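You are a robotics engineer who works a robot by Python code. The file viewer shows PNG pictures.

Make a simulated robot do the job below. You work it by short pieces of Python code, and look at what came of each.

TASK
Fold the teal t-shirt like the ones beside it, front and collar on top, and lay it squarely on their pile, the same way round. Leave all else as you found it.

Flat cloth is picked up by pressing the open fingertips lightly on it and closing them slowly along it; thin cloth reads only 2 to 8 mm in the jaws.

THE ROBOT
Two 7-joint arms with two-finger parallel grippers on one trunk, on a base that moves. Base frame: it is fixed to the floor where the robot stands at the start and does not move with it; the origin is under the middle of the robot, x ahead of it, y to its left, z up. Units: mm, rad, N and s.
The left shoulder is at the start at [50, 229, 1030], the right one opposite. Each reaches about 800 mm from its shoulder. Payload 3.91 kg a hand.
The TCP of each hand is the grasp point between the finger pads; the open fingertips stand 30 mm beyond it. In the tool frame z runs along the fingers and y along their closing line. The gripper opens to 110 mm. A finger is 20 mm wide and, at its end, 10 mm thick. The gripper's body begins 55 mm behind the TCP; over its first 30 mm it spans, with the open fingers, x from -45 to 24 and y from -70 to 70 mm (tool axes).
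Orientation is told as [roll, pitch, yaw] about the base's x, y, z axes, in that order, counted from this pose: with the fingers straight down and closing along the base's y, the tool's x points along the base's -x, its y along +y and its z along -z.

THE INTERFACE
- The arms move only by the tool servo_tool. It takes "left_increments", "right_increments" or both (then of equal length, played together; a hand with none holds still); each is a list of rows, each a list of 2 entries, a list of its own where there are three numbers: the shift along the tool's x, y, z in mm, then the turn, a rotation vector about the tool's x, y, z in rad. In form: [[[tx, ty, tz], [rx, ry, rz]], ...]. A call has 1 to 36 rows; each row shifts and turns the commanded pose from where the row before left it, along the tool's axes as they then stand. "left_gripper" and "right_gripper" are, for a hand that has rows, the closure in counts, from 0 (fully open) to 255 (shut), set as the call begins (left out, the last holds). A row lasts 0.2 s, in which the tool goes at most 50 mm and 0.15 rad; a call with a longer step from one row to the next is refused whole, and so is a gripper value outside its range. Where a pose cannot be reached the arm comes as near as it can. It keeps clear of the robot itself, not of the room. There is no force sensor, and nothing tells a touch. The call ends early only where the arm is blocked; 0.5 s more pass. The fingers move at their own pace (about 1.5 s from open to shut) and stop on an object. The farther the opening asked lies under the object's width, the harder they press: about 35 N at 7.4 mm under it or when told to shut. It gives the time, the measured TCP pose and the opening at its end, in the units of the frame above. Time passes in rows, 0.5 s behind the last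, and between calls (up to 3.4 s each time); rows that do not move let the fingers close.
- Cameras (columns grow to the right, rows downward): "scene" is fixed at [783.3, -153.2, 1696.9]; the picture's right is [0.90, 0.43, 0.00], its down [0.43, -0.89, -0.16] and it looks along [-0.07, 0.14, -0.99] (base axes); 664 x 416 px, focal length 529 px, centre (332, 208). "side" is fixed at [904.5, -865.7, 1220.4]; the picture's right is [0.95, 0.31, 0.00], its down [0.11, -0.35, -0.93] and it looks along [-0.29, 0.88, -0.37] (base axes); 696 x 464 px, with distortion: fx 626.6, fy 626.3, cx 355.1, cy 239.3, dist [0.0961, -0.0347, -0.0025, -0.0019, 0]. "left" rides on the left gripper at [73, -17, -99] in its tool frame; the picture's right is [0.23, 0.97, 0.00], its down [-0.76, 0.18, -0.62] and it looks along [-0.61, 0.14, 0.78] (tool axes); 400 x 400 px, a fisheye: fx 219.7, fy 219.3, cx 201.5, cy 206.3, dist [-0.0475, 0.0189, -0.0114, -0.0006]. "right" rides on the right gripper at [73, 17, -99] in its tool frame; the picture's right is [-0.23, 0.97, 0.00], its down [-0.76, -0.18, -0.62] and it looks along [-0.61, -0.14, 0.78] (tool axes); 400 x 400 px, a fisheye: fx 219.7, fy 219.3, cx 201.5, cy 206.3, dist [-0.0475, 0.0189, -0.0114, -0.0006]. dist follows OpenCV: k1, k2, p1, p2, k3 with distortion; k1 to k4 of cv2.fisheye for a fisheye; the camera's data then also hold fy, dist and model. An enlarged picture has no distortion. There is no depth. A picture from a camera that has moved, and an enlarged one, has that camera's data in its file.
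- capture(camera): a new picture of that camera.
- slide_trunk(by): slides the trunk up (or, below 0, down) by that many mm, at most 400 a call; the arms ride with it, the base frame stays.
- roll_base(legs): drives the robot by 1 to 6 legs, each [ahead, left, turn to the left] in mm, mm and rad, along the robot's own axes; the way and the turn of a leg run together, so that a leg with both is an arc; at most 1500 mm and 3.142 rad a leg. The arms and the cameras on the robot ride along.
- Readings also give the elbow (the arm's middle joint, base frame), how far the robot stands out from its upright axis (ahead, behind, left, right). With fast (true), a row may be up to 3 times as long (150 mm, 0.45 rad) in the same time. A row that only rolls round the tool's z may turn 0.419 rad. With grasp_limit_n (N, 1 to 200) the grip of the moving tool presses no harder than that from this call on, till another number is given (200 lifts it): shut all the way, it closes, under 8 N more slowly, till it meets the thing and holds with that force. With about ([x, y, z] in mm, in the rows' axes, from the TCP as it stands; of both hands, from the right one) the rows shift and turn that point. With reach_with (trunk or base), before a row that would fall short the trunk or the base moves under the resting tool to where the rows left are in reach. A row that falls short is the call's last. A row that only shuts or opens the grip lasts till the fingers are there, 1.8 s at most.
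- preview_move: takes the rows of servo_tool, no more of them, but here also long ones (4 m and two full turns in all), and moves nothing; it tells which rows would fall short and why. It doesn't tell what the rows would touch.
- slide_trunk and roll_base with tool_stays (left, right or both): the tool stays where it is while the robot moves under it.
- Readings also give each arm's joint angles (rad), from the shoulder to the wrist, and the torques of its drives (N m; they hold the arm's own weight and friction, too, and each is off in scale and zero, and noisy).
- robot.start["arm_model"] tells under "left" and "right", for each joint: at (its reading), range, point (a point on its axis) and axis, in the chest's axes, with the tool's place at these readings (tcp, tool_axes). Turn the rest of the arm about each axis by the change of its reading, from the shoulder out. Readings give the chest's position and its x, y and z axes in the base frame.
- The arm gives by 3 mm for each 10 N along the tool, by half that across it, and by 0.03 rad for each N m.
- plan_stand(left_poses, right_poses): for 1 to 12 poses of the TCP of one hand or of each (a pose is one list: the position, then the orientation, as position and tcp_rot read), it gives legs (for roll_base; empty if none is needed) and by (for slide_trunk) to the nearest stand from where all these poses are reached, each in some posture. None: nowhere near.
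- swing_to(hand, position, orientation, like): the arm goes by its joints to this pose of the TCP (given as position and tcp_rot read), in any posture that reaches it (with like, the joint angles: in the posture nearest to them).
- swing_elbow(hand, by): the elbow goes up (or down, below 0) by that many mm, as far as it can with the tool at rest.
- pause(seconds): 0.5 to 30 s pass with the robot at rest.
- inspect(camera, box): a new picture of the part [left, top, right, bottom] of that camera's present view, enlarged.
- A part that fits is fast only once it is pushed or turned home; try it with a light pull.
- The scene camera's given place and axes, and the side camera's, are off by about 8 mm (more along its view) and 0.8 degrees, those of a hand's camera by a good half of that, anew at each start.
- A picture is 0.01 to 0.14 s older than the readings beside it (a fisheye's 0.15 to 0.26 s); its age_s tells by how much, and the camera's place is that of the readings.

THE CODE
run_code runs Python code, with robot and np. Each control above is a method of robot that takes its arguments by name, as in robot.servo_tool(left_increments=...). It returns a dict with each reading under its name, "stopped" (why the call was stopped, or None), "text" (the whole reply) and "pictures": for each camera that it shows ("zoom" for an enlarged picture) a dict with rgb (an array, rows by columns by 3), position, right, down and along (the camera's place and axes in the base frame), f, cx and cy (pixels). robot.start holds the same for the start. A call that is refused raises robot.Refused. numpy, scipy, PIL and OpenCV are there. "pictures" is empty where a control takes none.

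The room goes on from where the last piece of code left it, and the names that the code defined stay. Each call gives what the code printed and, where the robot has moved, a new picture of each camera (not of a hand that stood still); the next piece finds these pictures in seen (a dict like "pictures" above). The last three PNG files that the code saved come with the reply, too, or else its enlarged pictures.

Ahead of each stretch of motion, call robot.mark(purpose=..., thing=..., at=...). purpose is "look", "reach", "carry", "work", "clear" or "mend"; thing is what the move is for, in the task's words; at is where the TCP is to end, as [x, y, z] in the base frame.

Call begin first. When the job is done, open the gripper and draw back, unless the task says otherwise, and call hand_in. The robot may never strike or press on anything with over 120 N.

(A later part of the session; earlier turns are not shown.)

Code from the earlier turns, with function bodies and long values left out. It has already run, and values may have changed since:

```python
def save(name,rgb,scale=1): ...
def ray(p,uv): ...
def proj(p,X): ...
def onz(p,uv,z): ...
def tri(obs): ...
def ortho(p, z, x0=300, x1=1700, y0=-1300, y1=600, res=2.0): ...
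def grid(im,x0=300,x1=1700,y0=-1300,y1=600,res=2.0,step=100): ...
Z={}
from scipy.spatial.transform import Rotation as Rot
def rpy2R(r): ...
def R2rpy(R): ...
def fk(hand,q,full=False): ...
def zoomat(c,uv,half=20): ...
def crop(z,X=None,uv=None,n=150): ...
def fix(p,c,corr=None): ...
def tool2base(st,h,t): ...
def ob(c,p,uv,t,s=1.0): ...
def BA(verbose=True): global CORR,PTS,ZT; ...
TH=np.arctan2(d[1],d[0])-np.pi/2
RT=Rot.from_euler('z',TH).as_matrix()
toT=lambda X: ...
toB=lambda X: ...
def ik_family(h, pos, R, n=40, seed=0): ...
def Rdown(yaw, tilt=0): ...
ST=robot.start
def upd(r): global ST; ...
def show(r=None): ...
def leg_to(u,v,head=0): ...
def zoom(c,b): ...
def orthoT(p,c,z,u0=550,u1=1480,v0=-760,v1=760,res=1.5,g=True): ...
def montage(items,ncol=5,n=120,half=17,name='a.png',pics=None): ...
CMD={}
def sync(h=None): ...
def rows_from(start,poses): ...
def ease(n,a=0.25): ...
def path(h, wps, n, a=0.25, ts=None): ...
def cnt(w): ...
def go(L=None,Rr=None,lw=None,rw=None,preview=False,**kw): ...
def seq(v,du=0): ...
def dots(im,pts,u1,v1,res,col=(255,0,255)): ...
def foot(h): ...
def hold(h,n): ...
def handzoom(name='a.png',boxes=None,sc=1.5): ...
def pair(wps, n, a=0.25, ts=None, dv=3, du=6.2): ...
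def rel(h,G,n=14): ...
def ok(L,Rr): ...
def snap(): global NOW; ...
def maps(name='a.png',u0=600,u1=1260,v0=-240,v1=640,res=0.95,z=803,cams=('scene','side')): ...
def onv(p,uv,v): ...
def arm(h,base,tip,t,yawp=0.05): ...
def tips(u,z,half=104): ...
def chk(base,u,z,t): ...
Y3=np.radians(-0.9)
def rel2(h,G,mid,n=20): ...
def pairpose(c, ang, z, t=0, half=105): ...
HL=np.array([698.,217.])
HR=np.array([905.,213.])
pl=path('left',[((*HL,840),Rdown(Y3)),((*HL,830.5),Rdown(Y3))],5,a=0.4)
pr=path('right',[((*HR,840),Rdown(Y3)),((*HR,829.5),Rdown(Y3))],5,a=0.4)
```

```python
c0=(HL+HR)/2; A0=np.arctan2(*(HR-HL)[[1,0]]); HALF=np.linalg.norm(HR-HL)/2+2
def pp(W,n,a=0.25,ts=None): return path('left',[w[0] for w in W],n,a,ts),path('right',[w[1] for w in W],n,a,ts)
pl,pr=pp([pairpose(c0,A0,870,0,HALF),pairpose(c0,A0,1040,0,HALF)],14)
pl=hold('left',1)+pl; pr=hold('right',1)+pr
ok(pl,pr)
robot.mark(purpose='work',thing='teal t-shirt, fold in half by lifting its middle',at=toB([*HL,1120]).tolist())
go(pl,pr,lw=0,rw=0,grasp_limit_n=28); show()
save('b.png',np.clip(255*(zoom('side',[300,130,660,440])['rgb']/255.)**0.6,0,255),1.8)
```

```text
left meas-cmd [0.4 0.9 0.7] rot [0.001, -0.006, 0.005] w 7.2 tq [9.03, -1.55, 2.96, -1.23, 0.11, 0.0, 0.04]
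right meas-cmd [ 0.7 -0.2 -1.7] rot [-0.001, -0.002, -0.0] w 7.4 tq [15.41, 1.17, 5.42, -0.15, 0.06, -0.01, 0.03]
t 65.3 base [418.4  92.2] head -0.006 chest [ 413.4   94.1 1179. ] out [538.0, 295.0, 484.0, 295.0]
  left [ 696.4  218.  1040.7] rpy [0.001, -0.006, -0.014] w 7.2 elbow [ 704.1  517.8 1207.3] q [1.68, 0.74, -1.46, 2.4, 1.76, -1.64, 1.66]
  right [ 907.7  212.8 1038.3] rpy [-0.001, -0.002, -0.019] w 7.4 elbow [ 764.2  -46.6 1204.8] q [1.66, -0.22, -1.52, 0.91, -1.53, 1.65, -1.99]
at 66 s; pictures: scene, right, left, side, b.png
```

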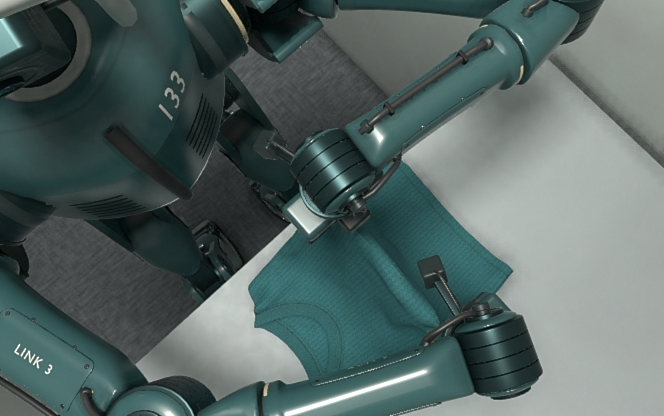

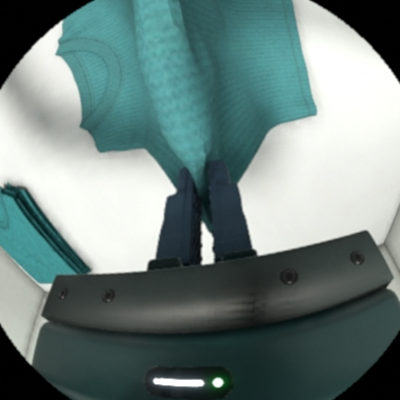

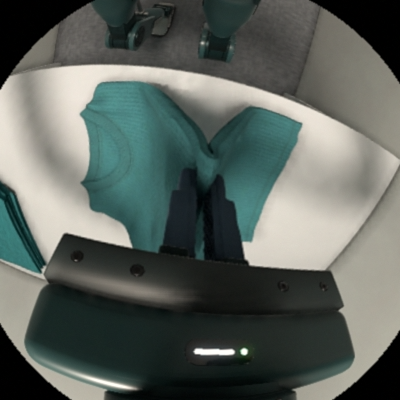

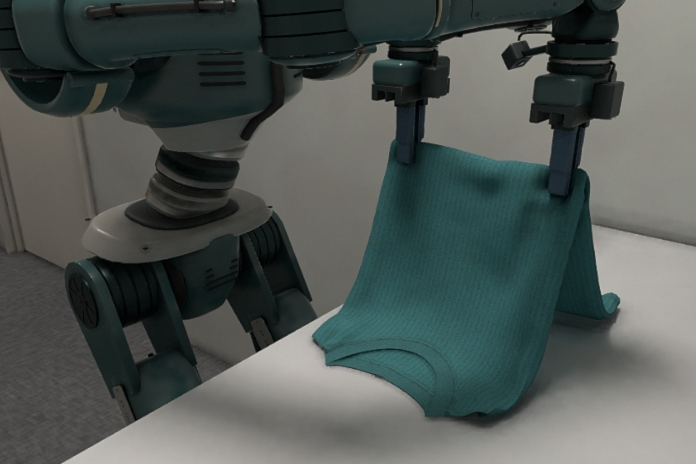

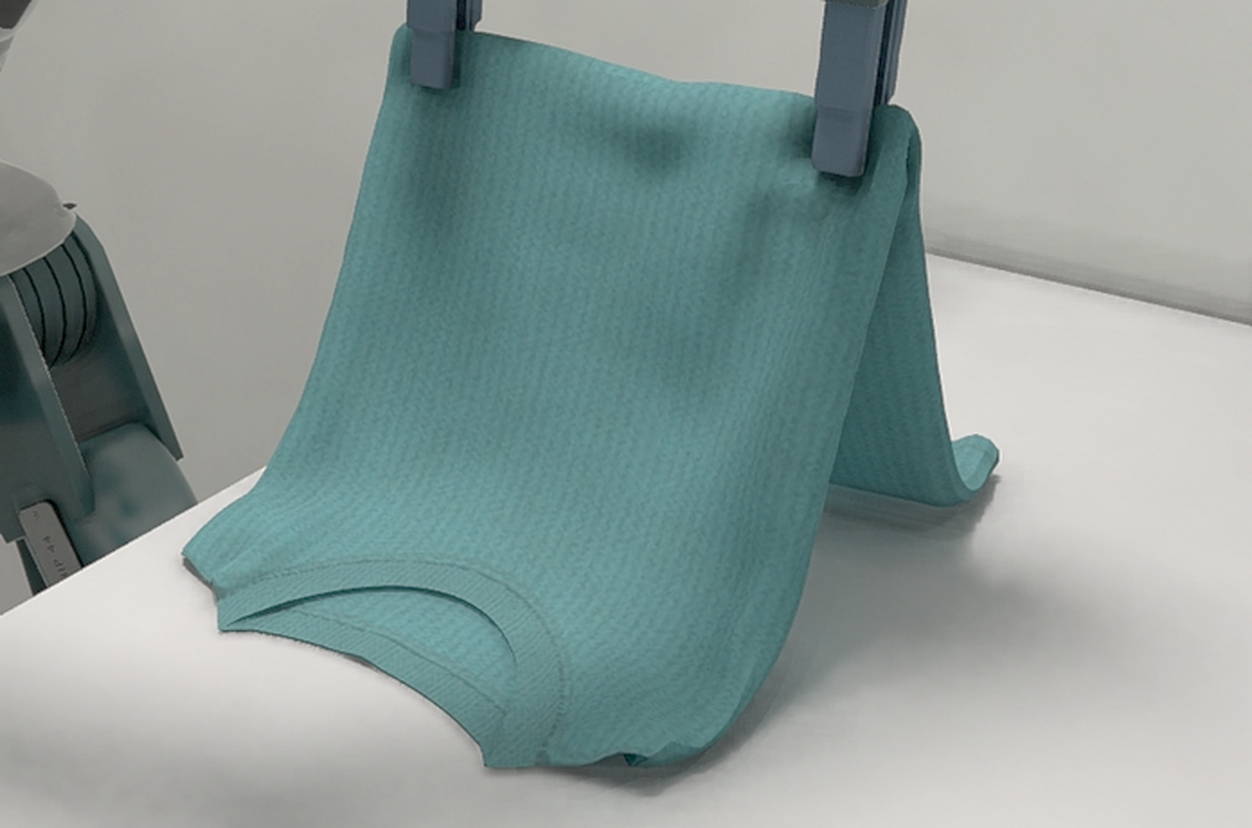

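```python
W=[pairpose(c0+[2,-2],A0,1140,0,HALF),pairpose(c0+[22,-25],np.radians(-10),1205,0.02,HALF),pairpose(c0+[80,-130],np.radians(-45),1245,0.06,HALF),pairpose((945,-35),np.radians(-77),1255,0.09,HALF)]
ts=[0,0.25,0.45,0.72,1]
pl,pr=pp(W,30,0.2,ts)
print([round(np.linalg.norm(a[0]-b[0])/2,1) for a,b in zip(pl,pr)])
# keep the hands' distance fixed along the way
def fixspan(pl,pr,half):
    L=[];Rr=[]
    for a,b in zip(pl,pr):
        m=(a[0]+b[0])/2; e=(b[0]-a[0]); e=e/np.linalg.norm(e)*half
        L.append((m-e,a[1])); Rr.append((m+e,b[1]))
    return L,Rr
pl,pr=fixspan(pl,pr,HALF)
ok(pl,pr)
robot.mark(purpose='carry',thing='teal t-shirt, to the pile',at=toB(W[-1][0][0]).tolist())
go(pl,pr); show()
```

```text
[np.float64(105.5), np.float64(105.5), np.float64(105.5), np.float64(105.5), np.float64(105.5), np.float64(105.5), np.float64(105.5), np.float64(105.5), np.float64(105.5), np.float64(105.6), np.float64(105.7), np.float64(105.7), np.float64(105.7), np.float64(105.4), np.float64(104.7), np.float64(103.9), np.float64(103.5), np.float64(103.7), np.float64(104.5), np.float64(105.4), np.float64(105.8), np.float64(106.1), np.float64(106.3), np.float64(106.2), np.float64(106.1), np.float64(105.9), np.float64(105.7), np.float64(105.6), np.float64(105.5), np.float64(105.5)]
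left meas-cmd [-2.6 -0.3 -1.1] rot [-0.002, -0.008, -0.002] w 7.3 tq [12.82, 3.27, 2.07, -1.89, -0.11, 0.21, -0.05]
right meas-cmd [ 1.  -1.4 -0.9] rot [-0.0, -0.007, -0.003] w 7.2 tq [14.25, -1.55, 5.16, -1.42, -0.02, -0.26, 0.11]
t 72.0 base [418.4  92.2] head -0.006 chest [ 413.4   94.2 1179.1] out [609.0, 295.0, 295.0, 423.0]
  left [ 918.7   67.6 1253.9] rpy [0.097, -0.004, -1.345] w 7.3 elbow [ 731.7  287.4 1337.8] q [2.11, -0.05, -1.55, 0.84, 1.9, -1.87, -0.4]
  right [ 969.7 -139.2 1254.1] rpy [0.097, -0.002, -1.346] w 7.2 elbow [ 705.4 -267.5 1321.7] q [2.11, 0.5, -1.66, 1.0, -1.29, 1.88, -1.26]
at 72 s; pictures: scene, right, left, side
```

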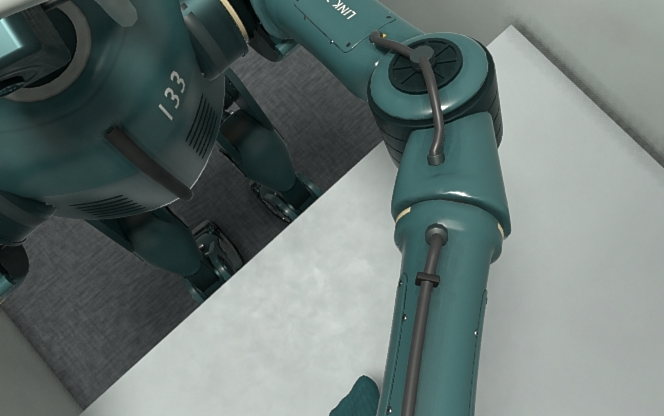

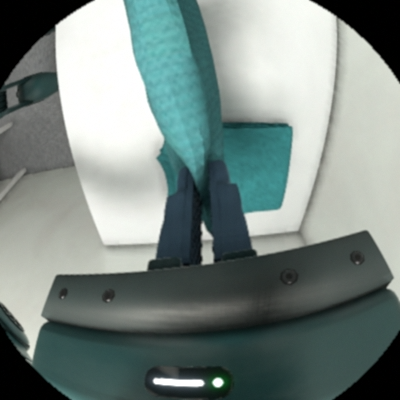

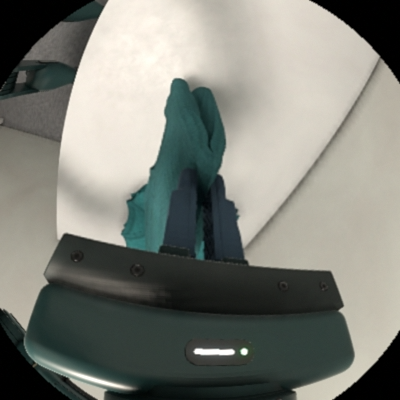

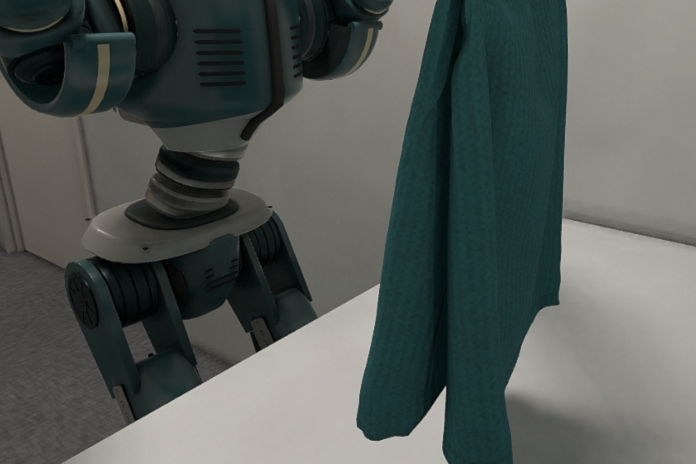

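```python
snap()
save('a.png',np.clip(255*(zoom('side',[300,200,640,464])['rgb']/255.)**0.5,0,255),1.8)
handzoom('b.png',[('left',[90,50,310,270]),('right',[90,0,330,240])],2)
save('c.png',np.clip(255*(NOW['side']['rgb']/255.)**0.5,0,255),1.8)
sd=fix(NOW['side'],'side')
for uv,v in [((360,428),-170),((385,440),-170),((445,460),-170),((512,460),-170),((558,305),100),((541,308),100)]: print(uv,onv(sd,uv,v))
print(toT(onz(fix(NOW['scene'],'scene'),[(365,376),(332,410)],930)))
```

```text
(360, 428) [ 919.2 -170.   916.1]
(385, 440) [ 942.6 -170.   917.2]
(445, 460) [ 992.9 -170.   926.9]
(512, 460) [1039.3 -170.   952.7]
(558, 305) [961.9 100.  925.4]
(541, 308) [944.9 100.  916.2]
[[886.6  99.6 930. ]
 [888.8  34.9 930. ]]
at 73 s; pictures: a.png, b.png, c.png
```

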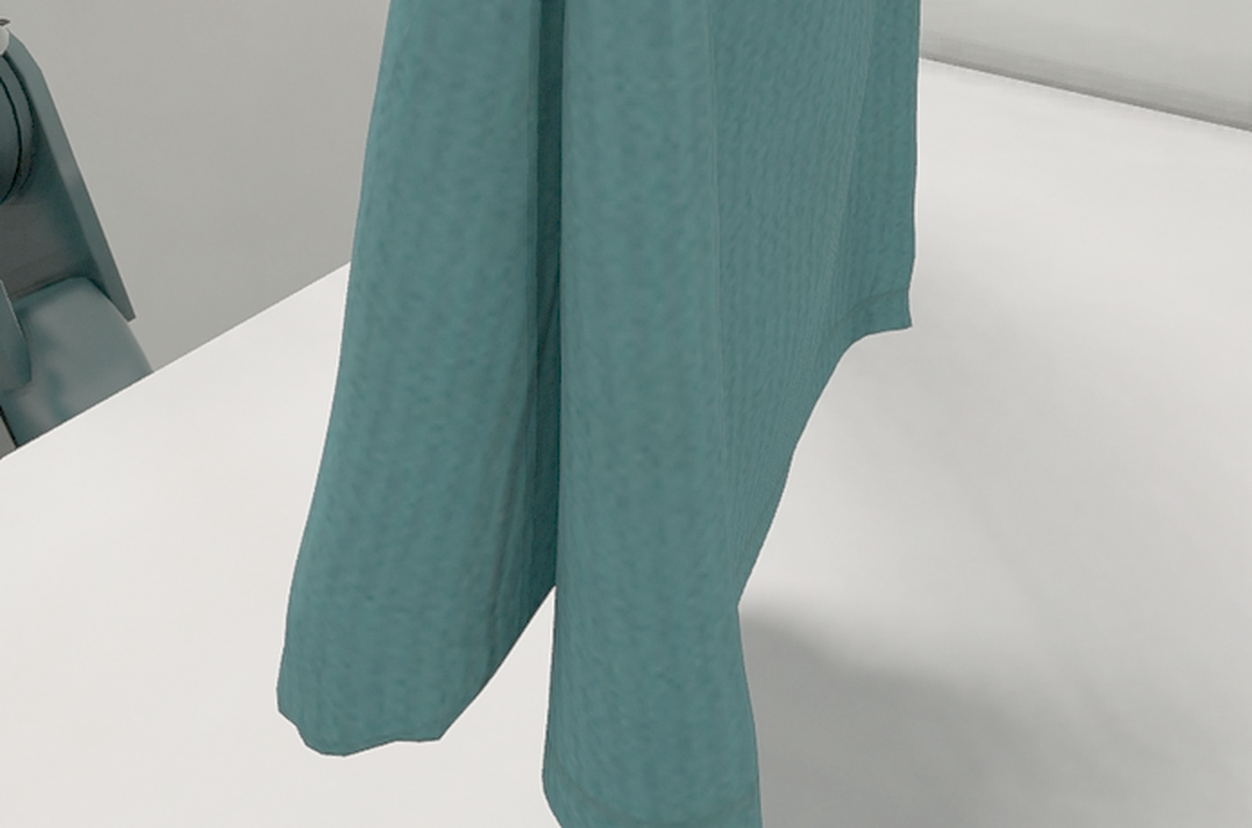

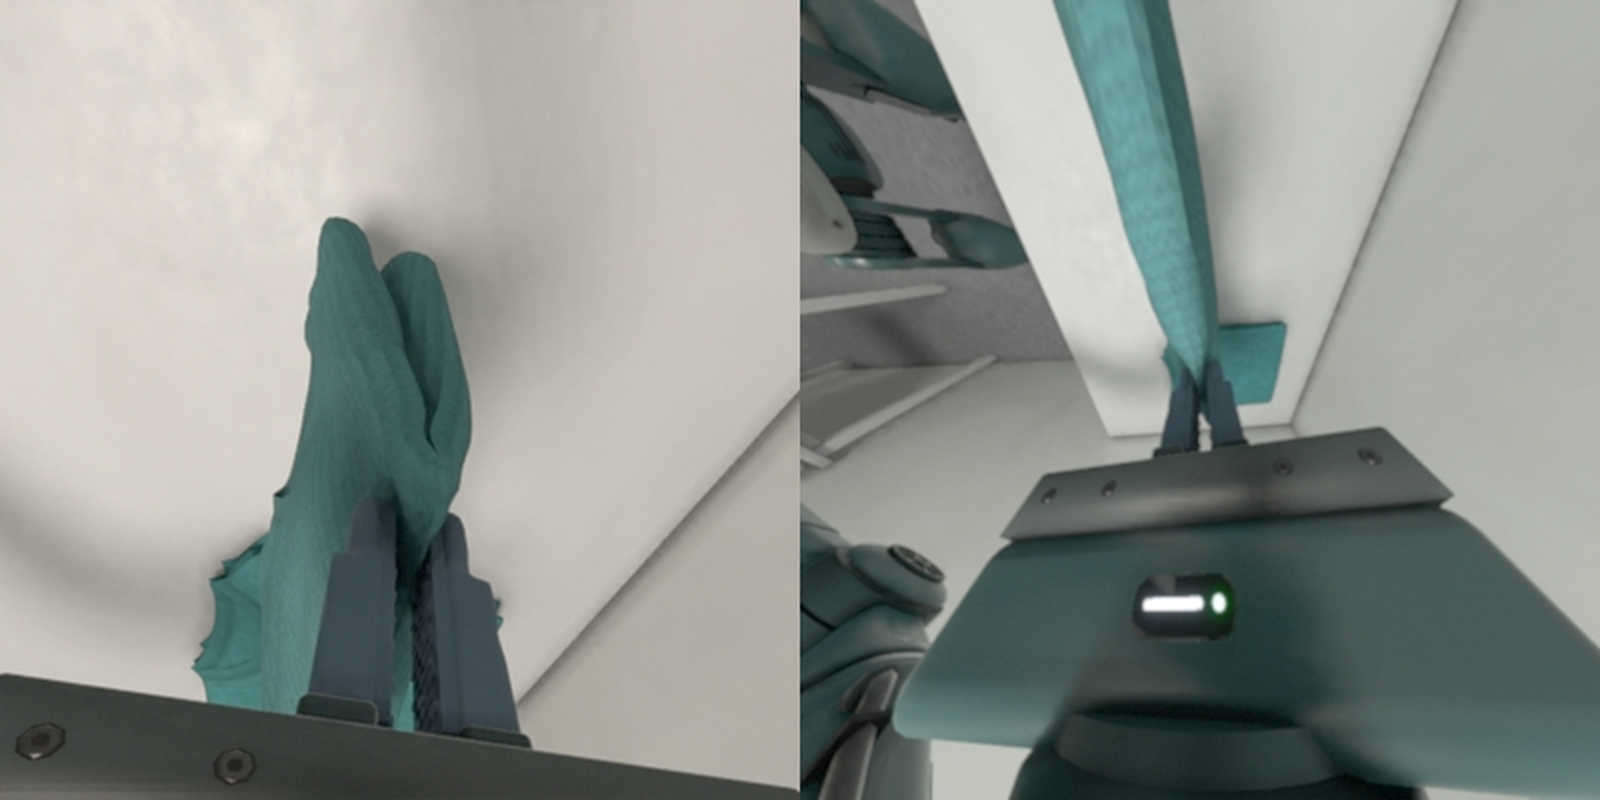

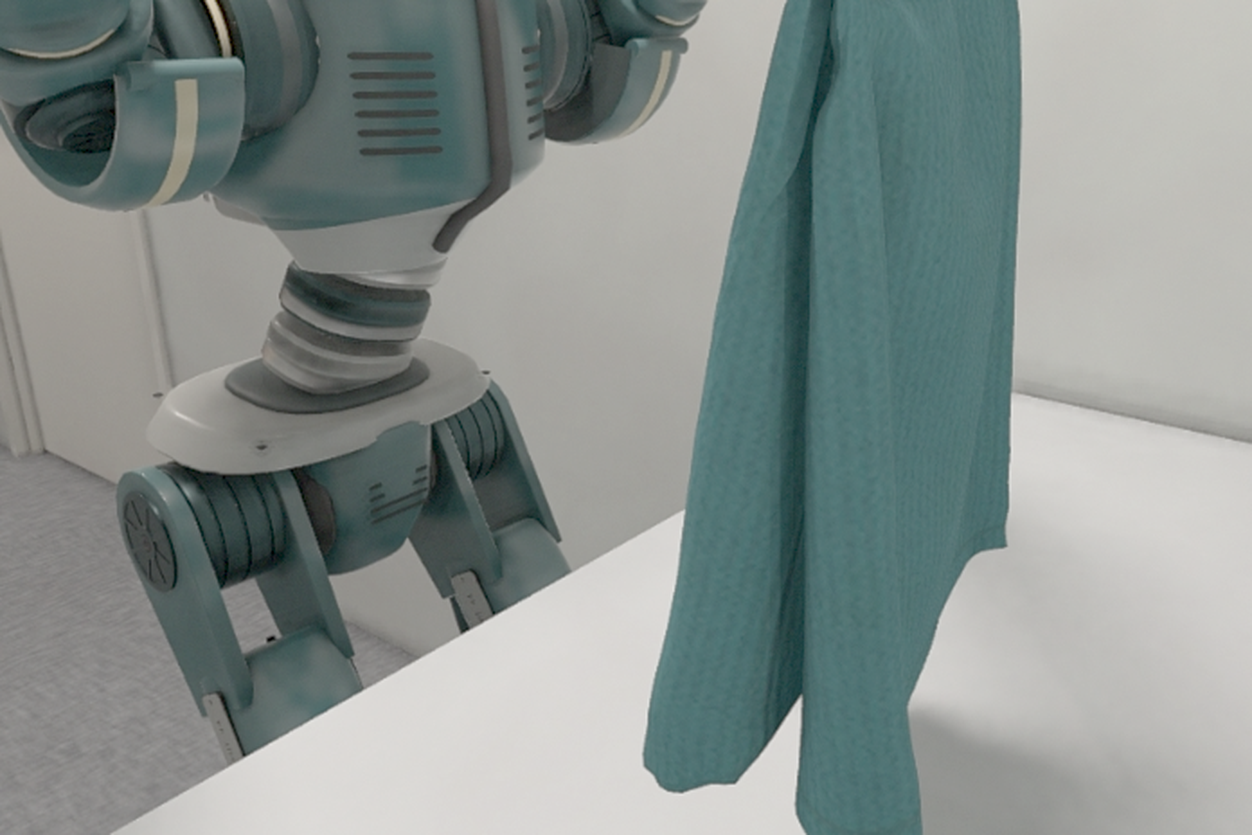

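```python
P5=dict(NOW)
Z['Rf']=zoom('right',[205,105,315,225]); Z['Rn']=zoom('right',[140,130,200,205]); Z['Ln']=zoom('left',[110,170,180,255])
save('a.png',np.hstack([Z['Rf']['rgb'],Z['Rn']['rgb'],Z['Ln']['rgb']]),1.5)
save('b.png',np.hstack([orthoT(P5['right'],'right',849,850,1320,-580,-150,0.6),orthoT(Z['Lp'],'left',849,850,1320,-580,-150,0.6)]))
PATH=[(872,1165,3),(930,1135,12),(1000,1085,22),(1070,1025,30),(1140,965,36),(1200,905,40),(1228,876,42)]
for B0,B1 in [((395,-125,-11),(500,-110,-12)),((400,-115,-12),(510,-100,-13)),((400,-115,-12),(515,-90,-13))]:
    print(B0,B1)
    b0=(B0[0],B0[1],np.radians(B0[2]),1179); b1=(B1[0],B1[1],np.radians(B1[2]),1179)
    for u,z,t in PATH[:4]+[(1095,1003,30),(1080,1016,25)]: print('  0',chk(b0,u,z,t))
    for u,z,t in [(1095,1003,30),(1080,1016,25)]+PATH[4:]: print('  1',chk(b1,u,z,t))
print(arm('right',(414,94,-0.006,1179),toT(tool2base(ST,'right',(0,0,30))),0.097,0.225))
```

```text
(395, -125, -11) (500, -110, -12)
  0 u872 z1165 t3 | L d547 w109 | R d520 w107 Ev-571
  0 u930 z1135 t12 | L d552 w102 | R d529 w95 Ev-564
  0 u1000 z1085 t22 | L d560 w91 | R d545 w79 Ev-550
  0 u1070 z1025 t30 | L d583 w77 | R d576 w64 Ev-514
  0 u1095 z1003 t30 | L d602 w72 | R d599 w61 Ev-472
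  0 u1080 z1016 t25 | L d605 w76 | R d602 w68 Ev-464
  1 u1095 z1003 t30 | L d526 w85 | R d504 w63 Ev-574
  1 u1080 z1016 t25 | L d528 w88 | R d507 w70 Ev-572
  1 u1140 z965 t36 | L d546 w76 | R d530 w52 Ev-554
  1 u1200 z905 t40 | L d590 w61 | R d585 w40 Ev-492
  1 u1228 z876 t42 | L d614 wnan | R d613 wnan Evnan
(400, -115, -12) (510, -100, -13)
  0 u872 z1165 t3 | L d547 w109 | R d521 w107 Ev-564
  0 u930 z1135 t12 | L d551 w102 | R d531 w95 Ev-557
  0 u1000 z1085 t22 | L d559 w92 | R d546 w79 Ev-544
  0 u1070 z1025 t30 | L d582 w78 | R d577 w64 Ev-507
  0 u1095 z1003 t30 | L d600 w73 | R d600 w61 Ev-465
  0 u1080 z1016 t25 | L d602 w77 | R d603 w68 Ev-457
  1 u1095 z1003 t30 | L d522 w86 | R d501 w63 Ev-570
  1 u1080 z1016 t25 | L d524 w89 | R d504 w70 Ev-568
  1 u1140 z965 t36 | L d541 w78 | R d526 w52 Ev-551
  1 u1200 z905 t40 | L d585 w63 | R d581 w40 Ev-492
  1 u1228 z876 t42 | L d608 w52 | R d609 w36 Ev-426
(400, -115, -12) (515, -90, -13)
  0 u872 z1165 t3 | L d547 w109 | R d521 w107 Ev-564
  0 u930 z1135 t12 | L d551 w102 | R d531 w95 Ev-557
  0 u1000 z1085 t22 | L d559 w92 | R d546 w79 Ev-544
  0 u1070 z1025 t30 | L d582 w78 | R d577 w64 Ev-507
  0 u1095 z1003 t30 | L d600 w73 | R d600 w61 Ev-465
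  0 u1080 z1016 t25 | L d602 w77 | R d603 w68 Ev-457
  1 u1095 z1003 t30 | L d526 w86 | R d498 w63 Ev-566
  1 u1080 z1016 t25 | L d528 w89 | R d501 w69 Ev-564
  1 u1140 z965 t36 | L d544 w78 | R d524 w52 Ev-547
  1 u1200 z905 t40 | L d587 w63 | R d578 w40 Ev-491
  1 u1228 z876 t42 | L d610 wnan | R d606 w36 Ev-432
(np.float64(556.0378027455401), array([ 710. , -266.5, 1313.7]), np.float64(110.1103427554543))
at 73 s; pictures: a.png, b.png
```

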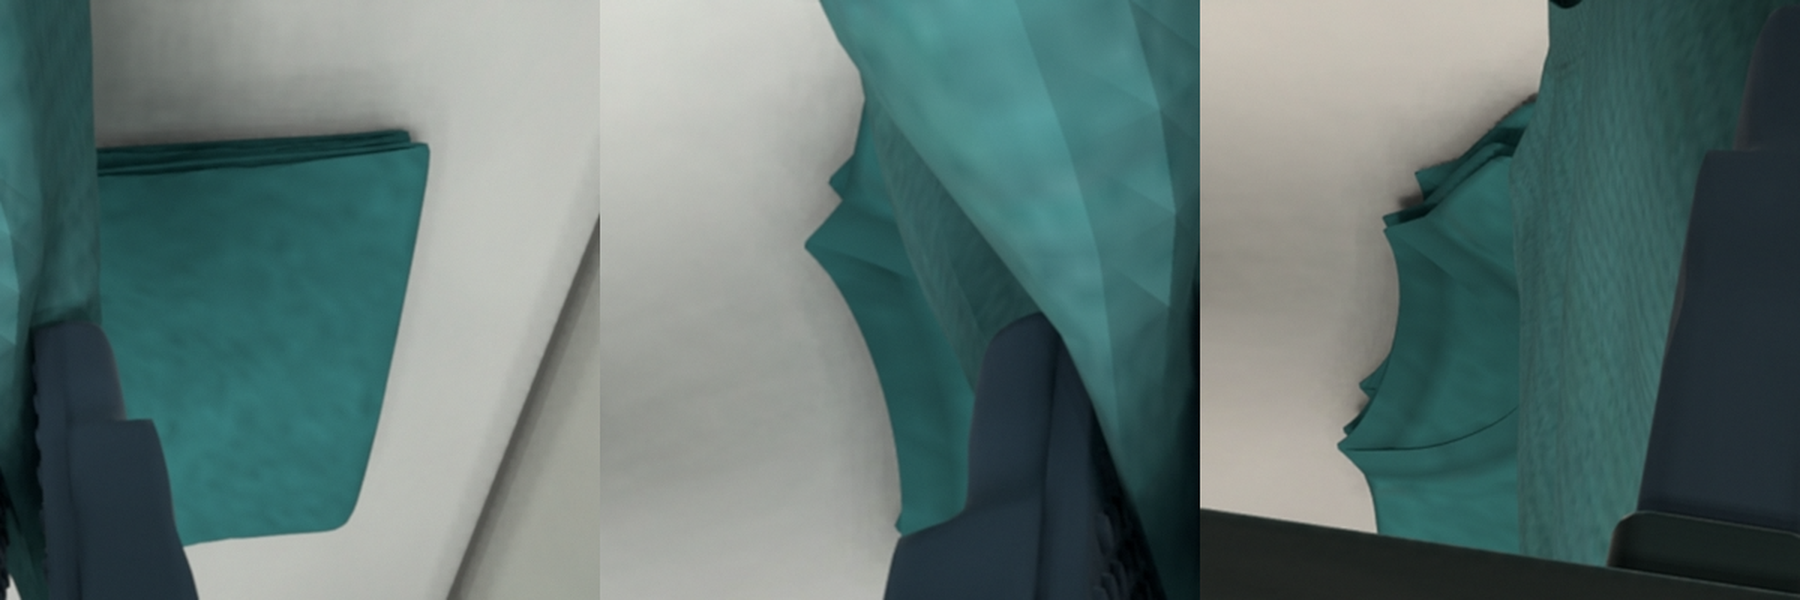

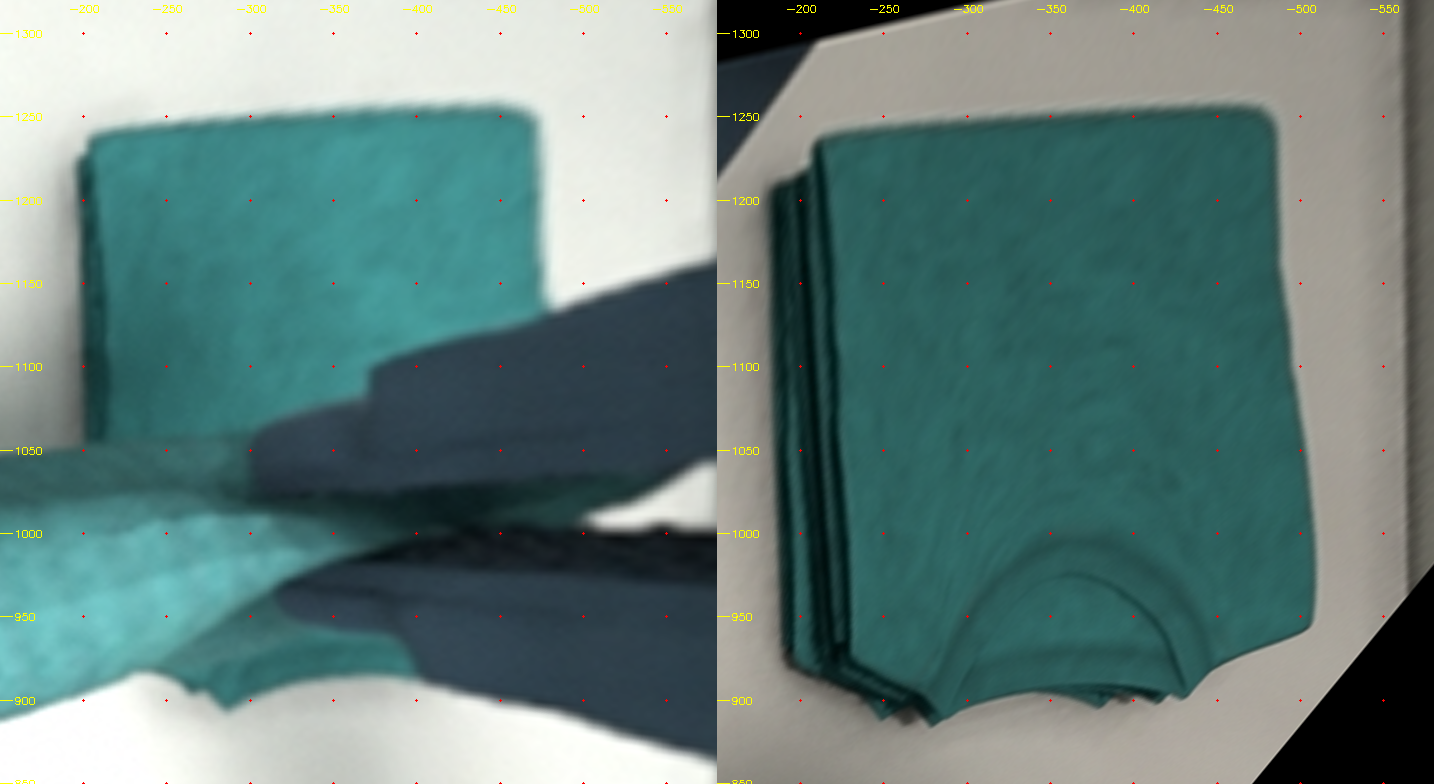

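```python
def tips(u,z,half=HALF):
    c=np.array([u,-364+(u-900)*0.058,z]); e=np.array([-0.058,1,0])*half
    return c+e,c-e
for B0,B1 in [((385,-113,-14),(500,-100,-13)),((385,-113,-14),(505,-90,-14)),((385,-113,-14),(495,-100,-13))]:
    print(B0,B1)
    b0=(B0[0],B0[1],np.radians(B0[2]),1119); b1=(B1[0],B1[1],np.radians(B1[2]),1119)
    for u,z,t in PATH[:3]+[(1070,1025,30)]: print('  0',chk(b0,u,z,t))
    for u,z,t in [(1070,1025,30),(1070,1025,26)]+PATH[4:]: print('  1',chk(b1,u,z,t))
print(leg_to(385,-113,np.radians(-14)))
```

```text
(385, -113, -14) (500, -100, -13)
  0 u872 z1165 t3 | L d576 w115 | R d570 w113 Ev-518
  0 u930 z1135 t12 | L d576 w107 | R d575 w100 Ev-510
  0 u1000 z1085 t22 | L d577 w95 | R d584 w84 Ev-497
  0 u1070 z1025 t30 | L d591 w82 | R d608 w69 Ev-441
  1 u1070 z1025 t30 | L d518 w94 | R d496 w71 Ev-573
  1 u1070 z1025 t26 | L d528 w94 | R d510 w75 Ev-563
  1 u1140 z965 t36 | L d544 w82 | R d536 w57 Ev-543
  1 u1200 z905 t40 | L d580 w68 | R d583 w46 Ev-488
  1 u1228 z876 t42 | L d600 w59 | R d608 w41 Ev-429
(385, -113, -14) (505, -90, -14)
  0 u872 z1165 t3 | L d576 w115 | R d570 w113 Ev-518
  0 u930 z1135 t12 | L d576 w107 | R d575 w100 Ev-510
  0 u1000 z1085 t22 | L d577 w95 | R d584 w84 Ev-497
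  0 u1070 z1025 t30 | L d591 w82 | R d608 w69 Ev-441
  1 u1070 z1025 t30 | L d518 w94 | R d498 w70 Ev-566
  1 u1070 z1025 t26 | L d528 w95 | R d512 w75 Ev-556
  1 u1140 z965 t36 | L d543 w82 | R d537 w57 Ev-536
  1 u1200 z905 t40 | L d578 w69 | R d584 w46 Ev-480
  1 u1228 z876 t42 | L d598 w60 | R d609 w42 Ev-418
(385, -113, -14) (495, -100, -13)
  0 u872 z1165 t3 | L d576 w115 | R d570 w113 Ev-518
  0 u930 z1135 t12 | L d576 w107 | R d575 w100 Ev-510
  0 u1000 z1085 t22 | L d577 w95 | R d584 w84 Ev-497
  0 u1070 z1025 t30 | L d591 w82 | R d608 w69 Ev-441
  1 u1070 z1025 t30 | L d522 w93 | R d501 w70 Ev-570
  1 u1070 z1025 t26 | L d532 w94 | R d515 w75 Ev-560
  1 u1140 z965 t36 | L d548 w81 | R d541 w57 Ev-538
  1 u1200 z905 t40 | L d584 w67 | R d588 w46 Ev-480
  1 u1228 z876 t42 | L d604 w58 | R d613 wnan Evnan
[-7.438868223845512, -208.29074167802528, -0.2378678381477194]
at 73 s; pictures: none, as the robot has not moved
```

```python
robot.mark(purpose='carry',thing='teal t-shirt, to the near end of the pile',at=toB([875,-250,1254]).tolist())
def rebase(f):
    # keep the commanded poses riding with the chest over a base or trunk move
    def ch():
        x,y,hd=ST['robot x, y, heading']; return toT(ST['chest position']),Rot.from_euler('z',hd-TH).as_matrix()
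    off={h:(CMD[h][0]-toT(ST[h+'_position']),CMD[h][1]@(RT.T@rpy2R(ST[h+'_tcp_rot'])).T) for h in CMD}
    upd(f()); sync()
rebase(lambda: robot.roll_base(legs=[leg_to(390,-115,np.radians(-13))])); show(); print(ST['text'][-400:])
snap()
handzoom('b.png',[('left',[90,50,330,290]),('right',[90,60,330,300])],2)
save('a.png',np.hstack([orthoT(NOW['left'],'left',851,780,1320,-580,-130,0.7),orthoT(NOW['right'],'right',851,780,1320,-580,-130,0.7)]))
```

```text
t 75.8 base [ 385.3 -112. ] head -0.218 chest [ 386.2 -113.3 1178. ] out [610.0, 295.0, 295.0, 421.0]
  left [ 873.9 -249.5 1255. ] rpy [0.097, -0.002, -1.564] w 7.3 elbow [ 735.4    5.1 1338.7] q [2.11, -0.05, -1.55, 0.84, 1.9, -1.87, -0.39]
  right [ 878.1 -461.2 1254.3] rpy [0.09, 0.002, -1.565] w 7.2 elbow [ 593.1 -530.3 1319.5] q [2.11, 0.5, -1.65, 0.99, -1.29, 1.88, -1.27]
3, 0.991, -1.286, 1.883, -1.272]
right_joint torques: [15.16, -1.41, 4.87, -1.6, -0.07, -0.08, 0.14]
right_elbow: [358.0, -710.5, 1319.5]
trunk travel left (down, up): [-398.0, 105.0]
robot x, y, heading: [317.6, -245.2, -0.593]
stands out: [610.0, 295.0, 295.0, 421.0]
chest position: [318.0, -246.7, 1178.0]
chest axes: [[0.8274, -0.5616, -0.0002], [0.5616, 0.8274, -0.0007], [0.0006, 0.0005, 1.0]]
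at 78 s; pictures: scene, right, left, side, b.png, a.png
```

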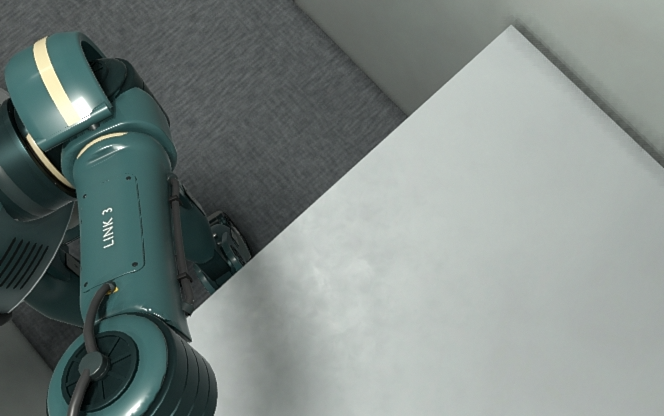

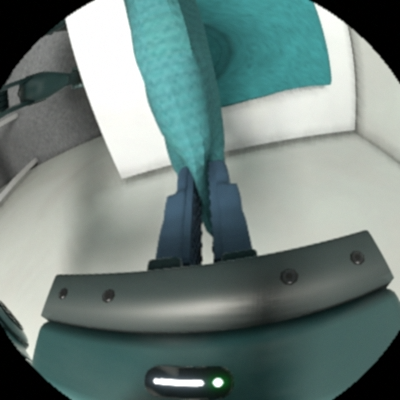

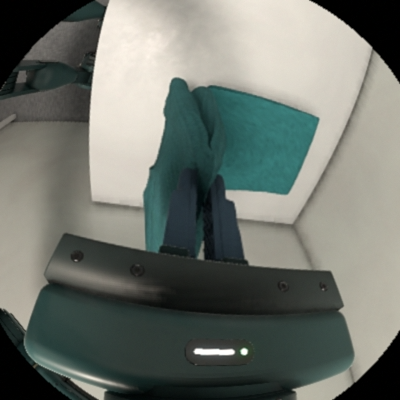

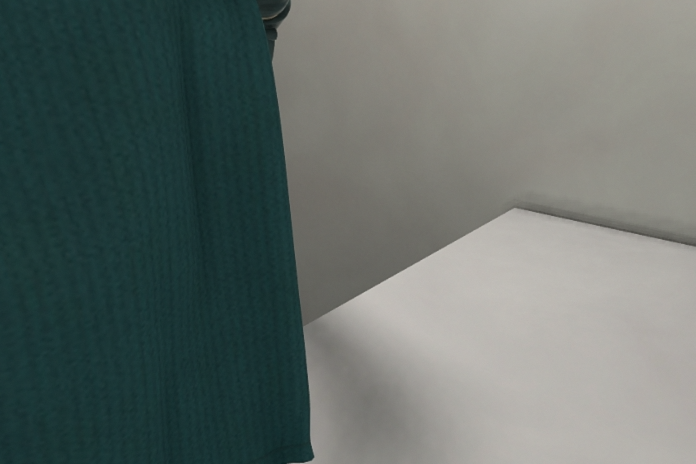

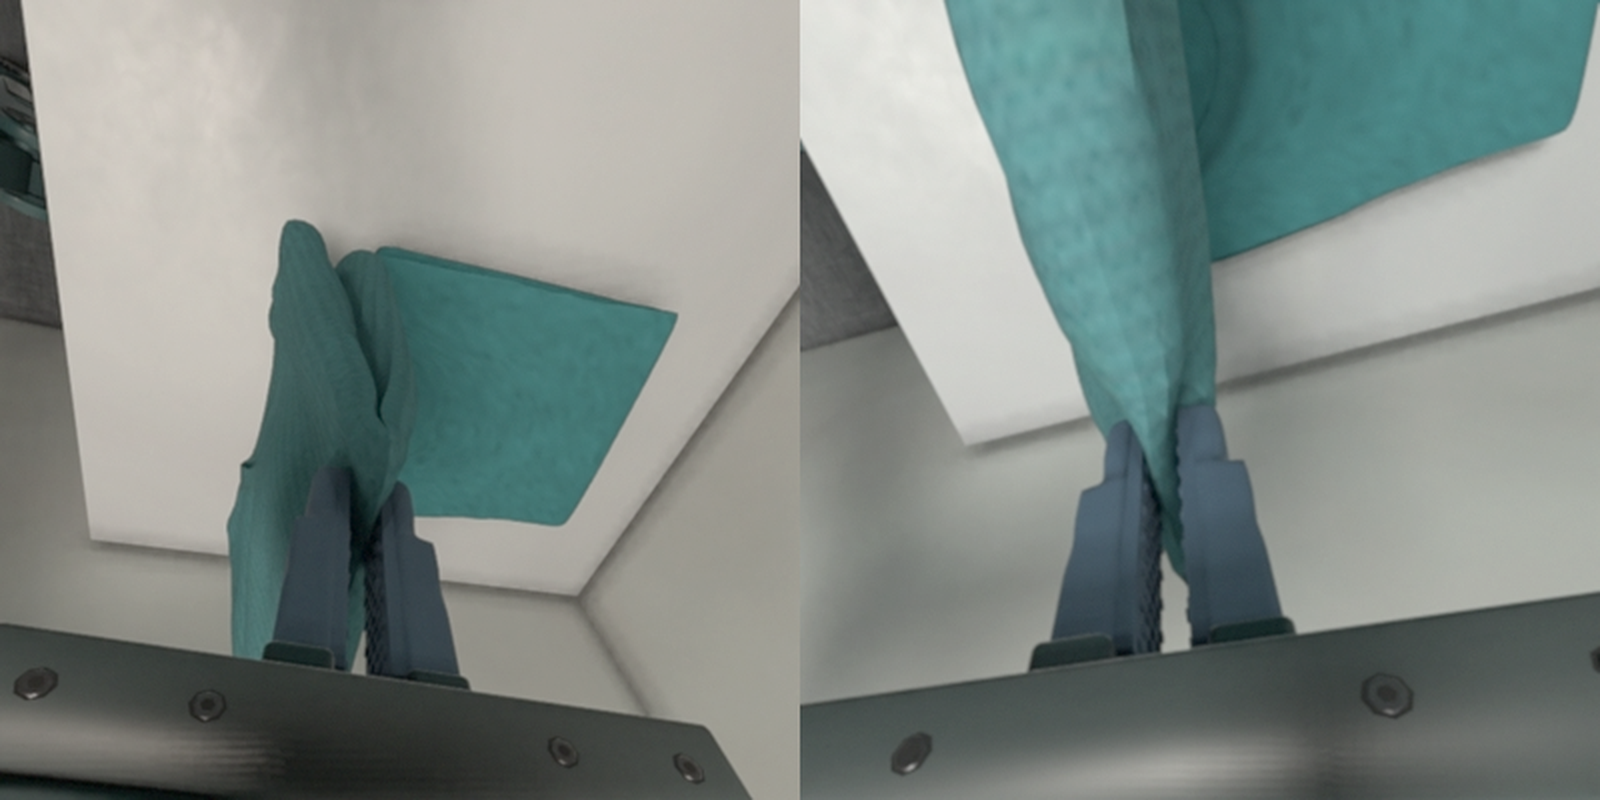

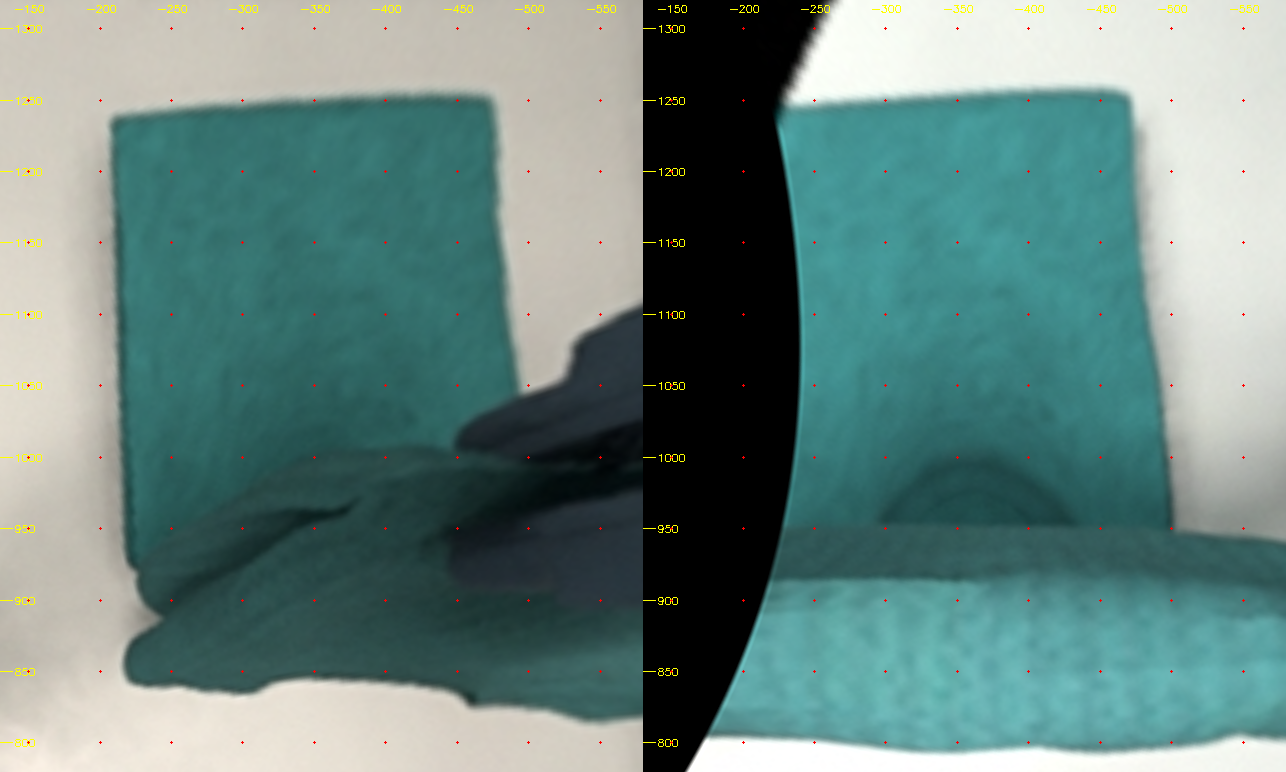

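```python
PSI=0.062
def tippose(u,z,t,dv=0,half=None):
    t=np.radians(t); c=np.array([u,-361+(u-935)*0.064+dv,z])
    f=np.array([np.sin(t)*np.cos(PSI),np.sin(t)*np.sin(PSI),-np.cos(t)]); c=c-30*f
    return pairpose(c[:2],-np.pi/2+PSI,c[2],t,half or HALF)
robot.mark(purpose='carry',thing='teal t-shirt, lay it on the pile',at=toB(tippose(1224,875,42)[0][0]).tolist())
rebase(lambda: robot.slide_trunk(by=-45)); show()
W=[tippose(874,1162,5),tippose(930,1135,12),tippose(1000,1085,21),tippose(1062,1032,28)]
pl,pr=pp(W,20,0.25,[0,0.14,0.4,0.71,1]); pl,pr=fixspan(pl,pr,HALF)
go(pl,pr,preview=True)
```

```text
t 78.8 base [ 385.2 -112.4] head -0.218 chest [ 386.8 -113.6 1133.6] out [610.0, 295.0, 295.0, 421.0]
  left [ 873.1 -250.  1209.5] rpy [0.097, -0.002, -1.564] w 7.3 elbow [ 738.5    7.5 1289.5] q [2.1, -0.05, -1.54, 0.84, 1.9, -1.87, -0.39]
  right [ 877.4 -462.2 1209.6] rpy [0.09, 0.002, -1.565] w 7.2 elbow [ 593.5 -528.6 1276.1] q [2.1, 0.5, -1.65, 0.99, -1.29, 1.89, -1.27]
left_increments 20 max step 18.9 0.034
right_increments 20 max step 18.8 0.034
every row is in reach
at 79 s; pictures: scene, right, left, side
```

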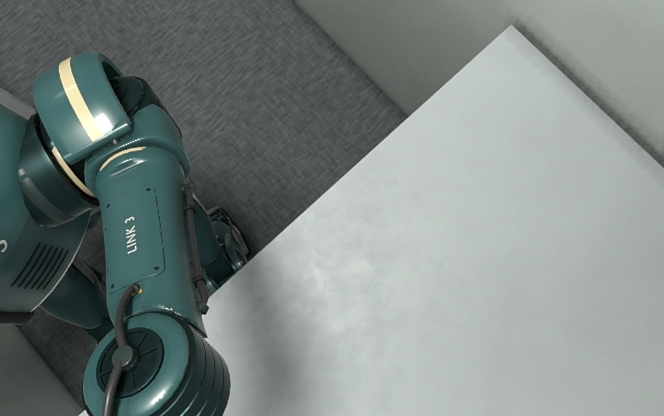

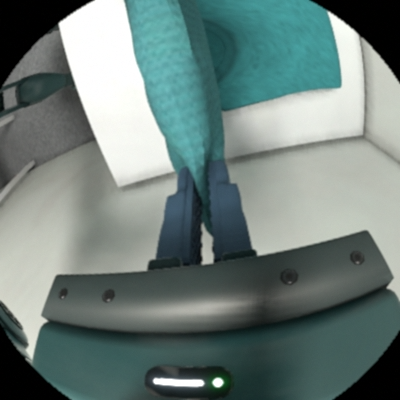

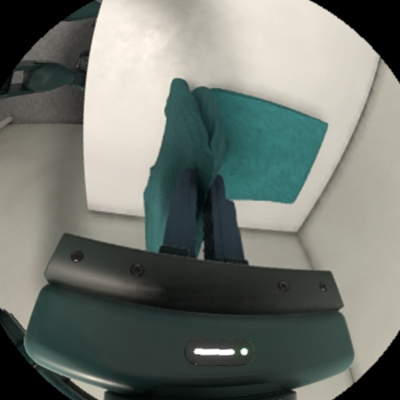

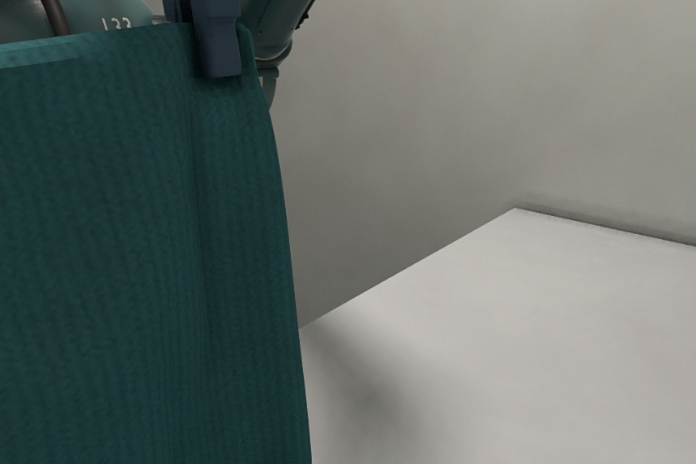

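```python
go(pl,pr); show(); snap()
handzoom('b.png',[('left',[60,40,300,280]),('right',[40,0,280,240])],2)
save('a.png',np.hstack([orthoT(NOW['left'],'left',860,780,1320,-580,-130,0.7),orthoT(NOW['right'],'right',860,780,1320,-580,-130,0.7)]))
```

```text
left meas-cmd [ 0.2 -1.3  0.9] rot [-0.002, 0.004, 0.001] w 7.2 tq [15.61, 0.86, 1.14, -1.75, -0.68, 0.39, -0.03]
right meas-cmd [-0.3 -0.3  0.5] rot [0.001, -0.0, -0.002] w 7.2 tq [18.0, -0.43, 4.03, -0.86, 0.1, -0.66, 0.01]
t 84.5 base [ 385.2 -112.4] head -0.218 chest [ 387.  -113.7 1133.3] out [757.0, 295.0, 295.0, 340.0]
  left [1041.6 -249.8 1059.4] rpy [0.485, -0.002, -1.507] w 7.2 elbow [ 766.2  -23.7 1202.4] q [1.81, -0.12, -1.77, 0.62, 1.48, -1.38, -0.53]
  right [1054.2 -459.4 1059. ] rpy [0.489, 0.001, -1.51] w 7.2 elbow [ 668.  -466.9 1184.7] q [1.74, 0.24, -1.63, 0.53, -1.48, 1.22, -1.55]
at 86 s; pictures: scene, right, left, side, b.png, a.png
```

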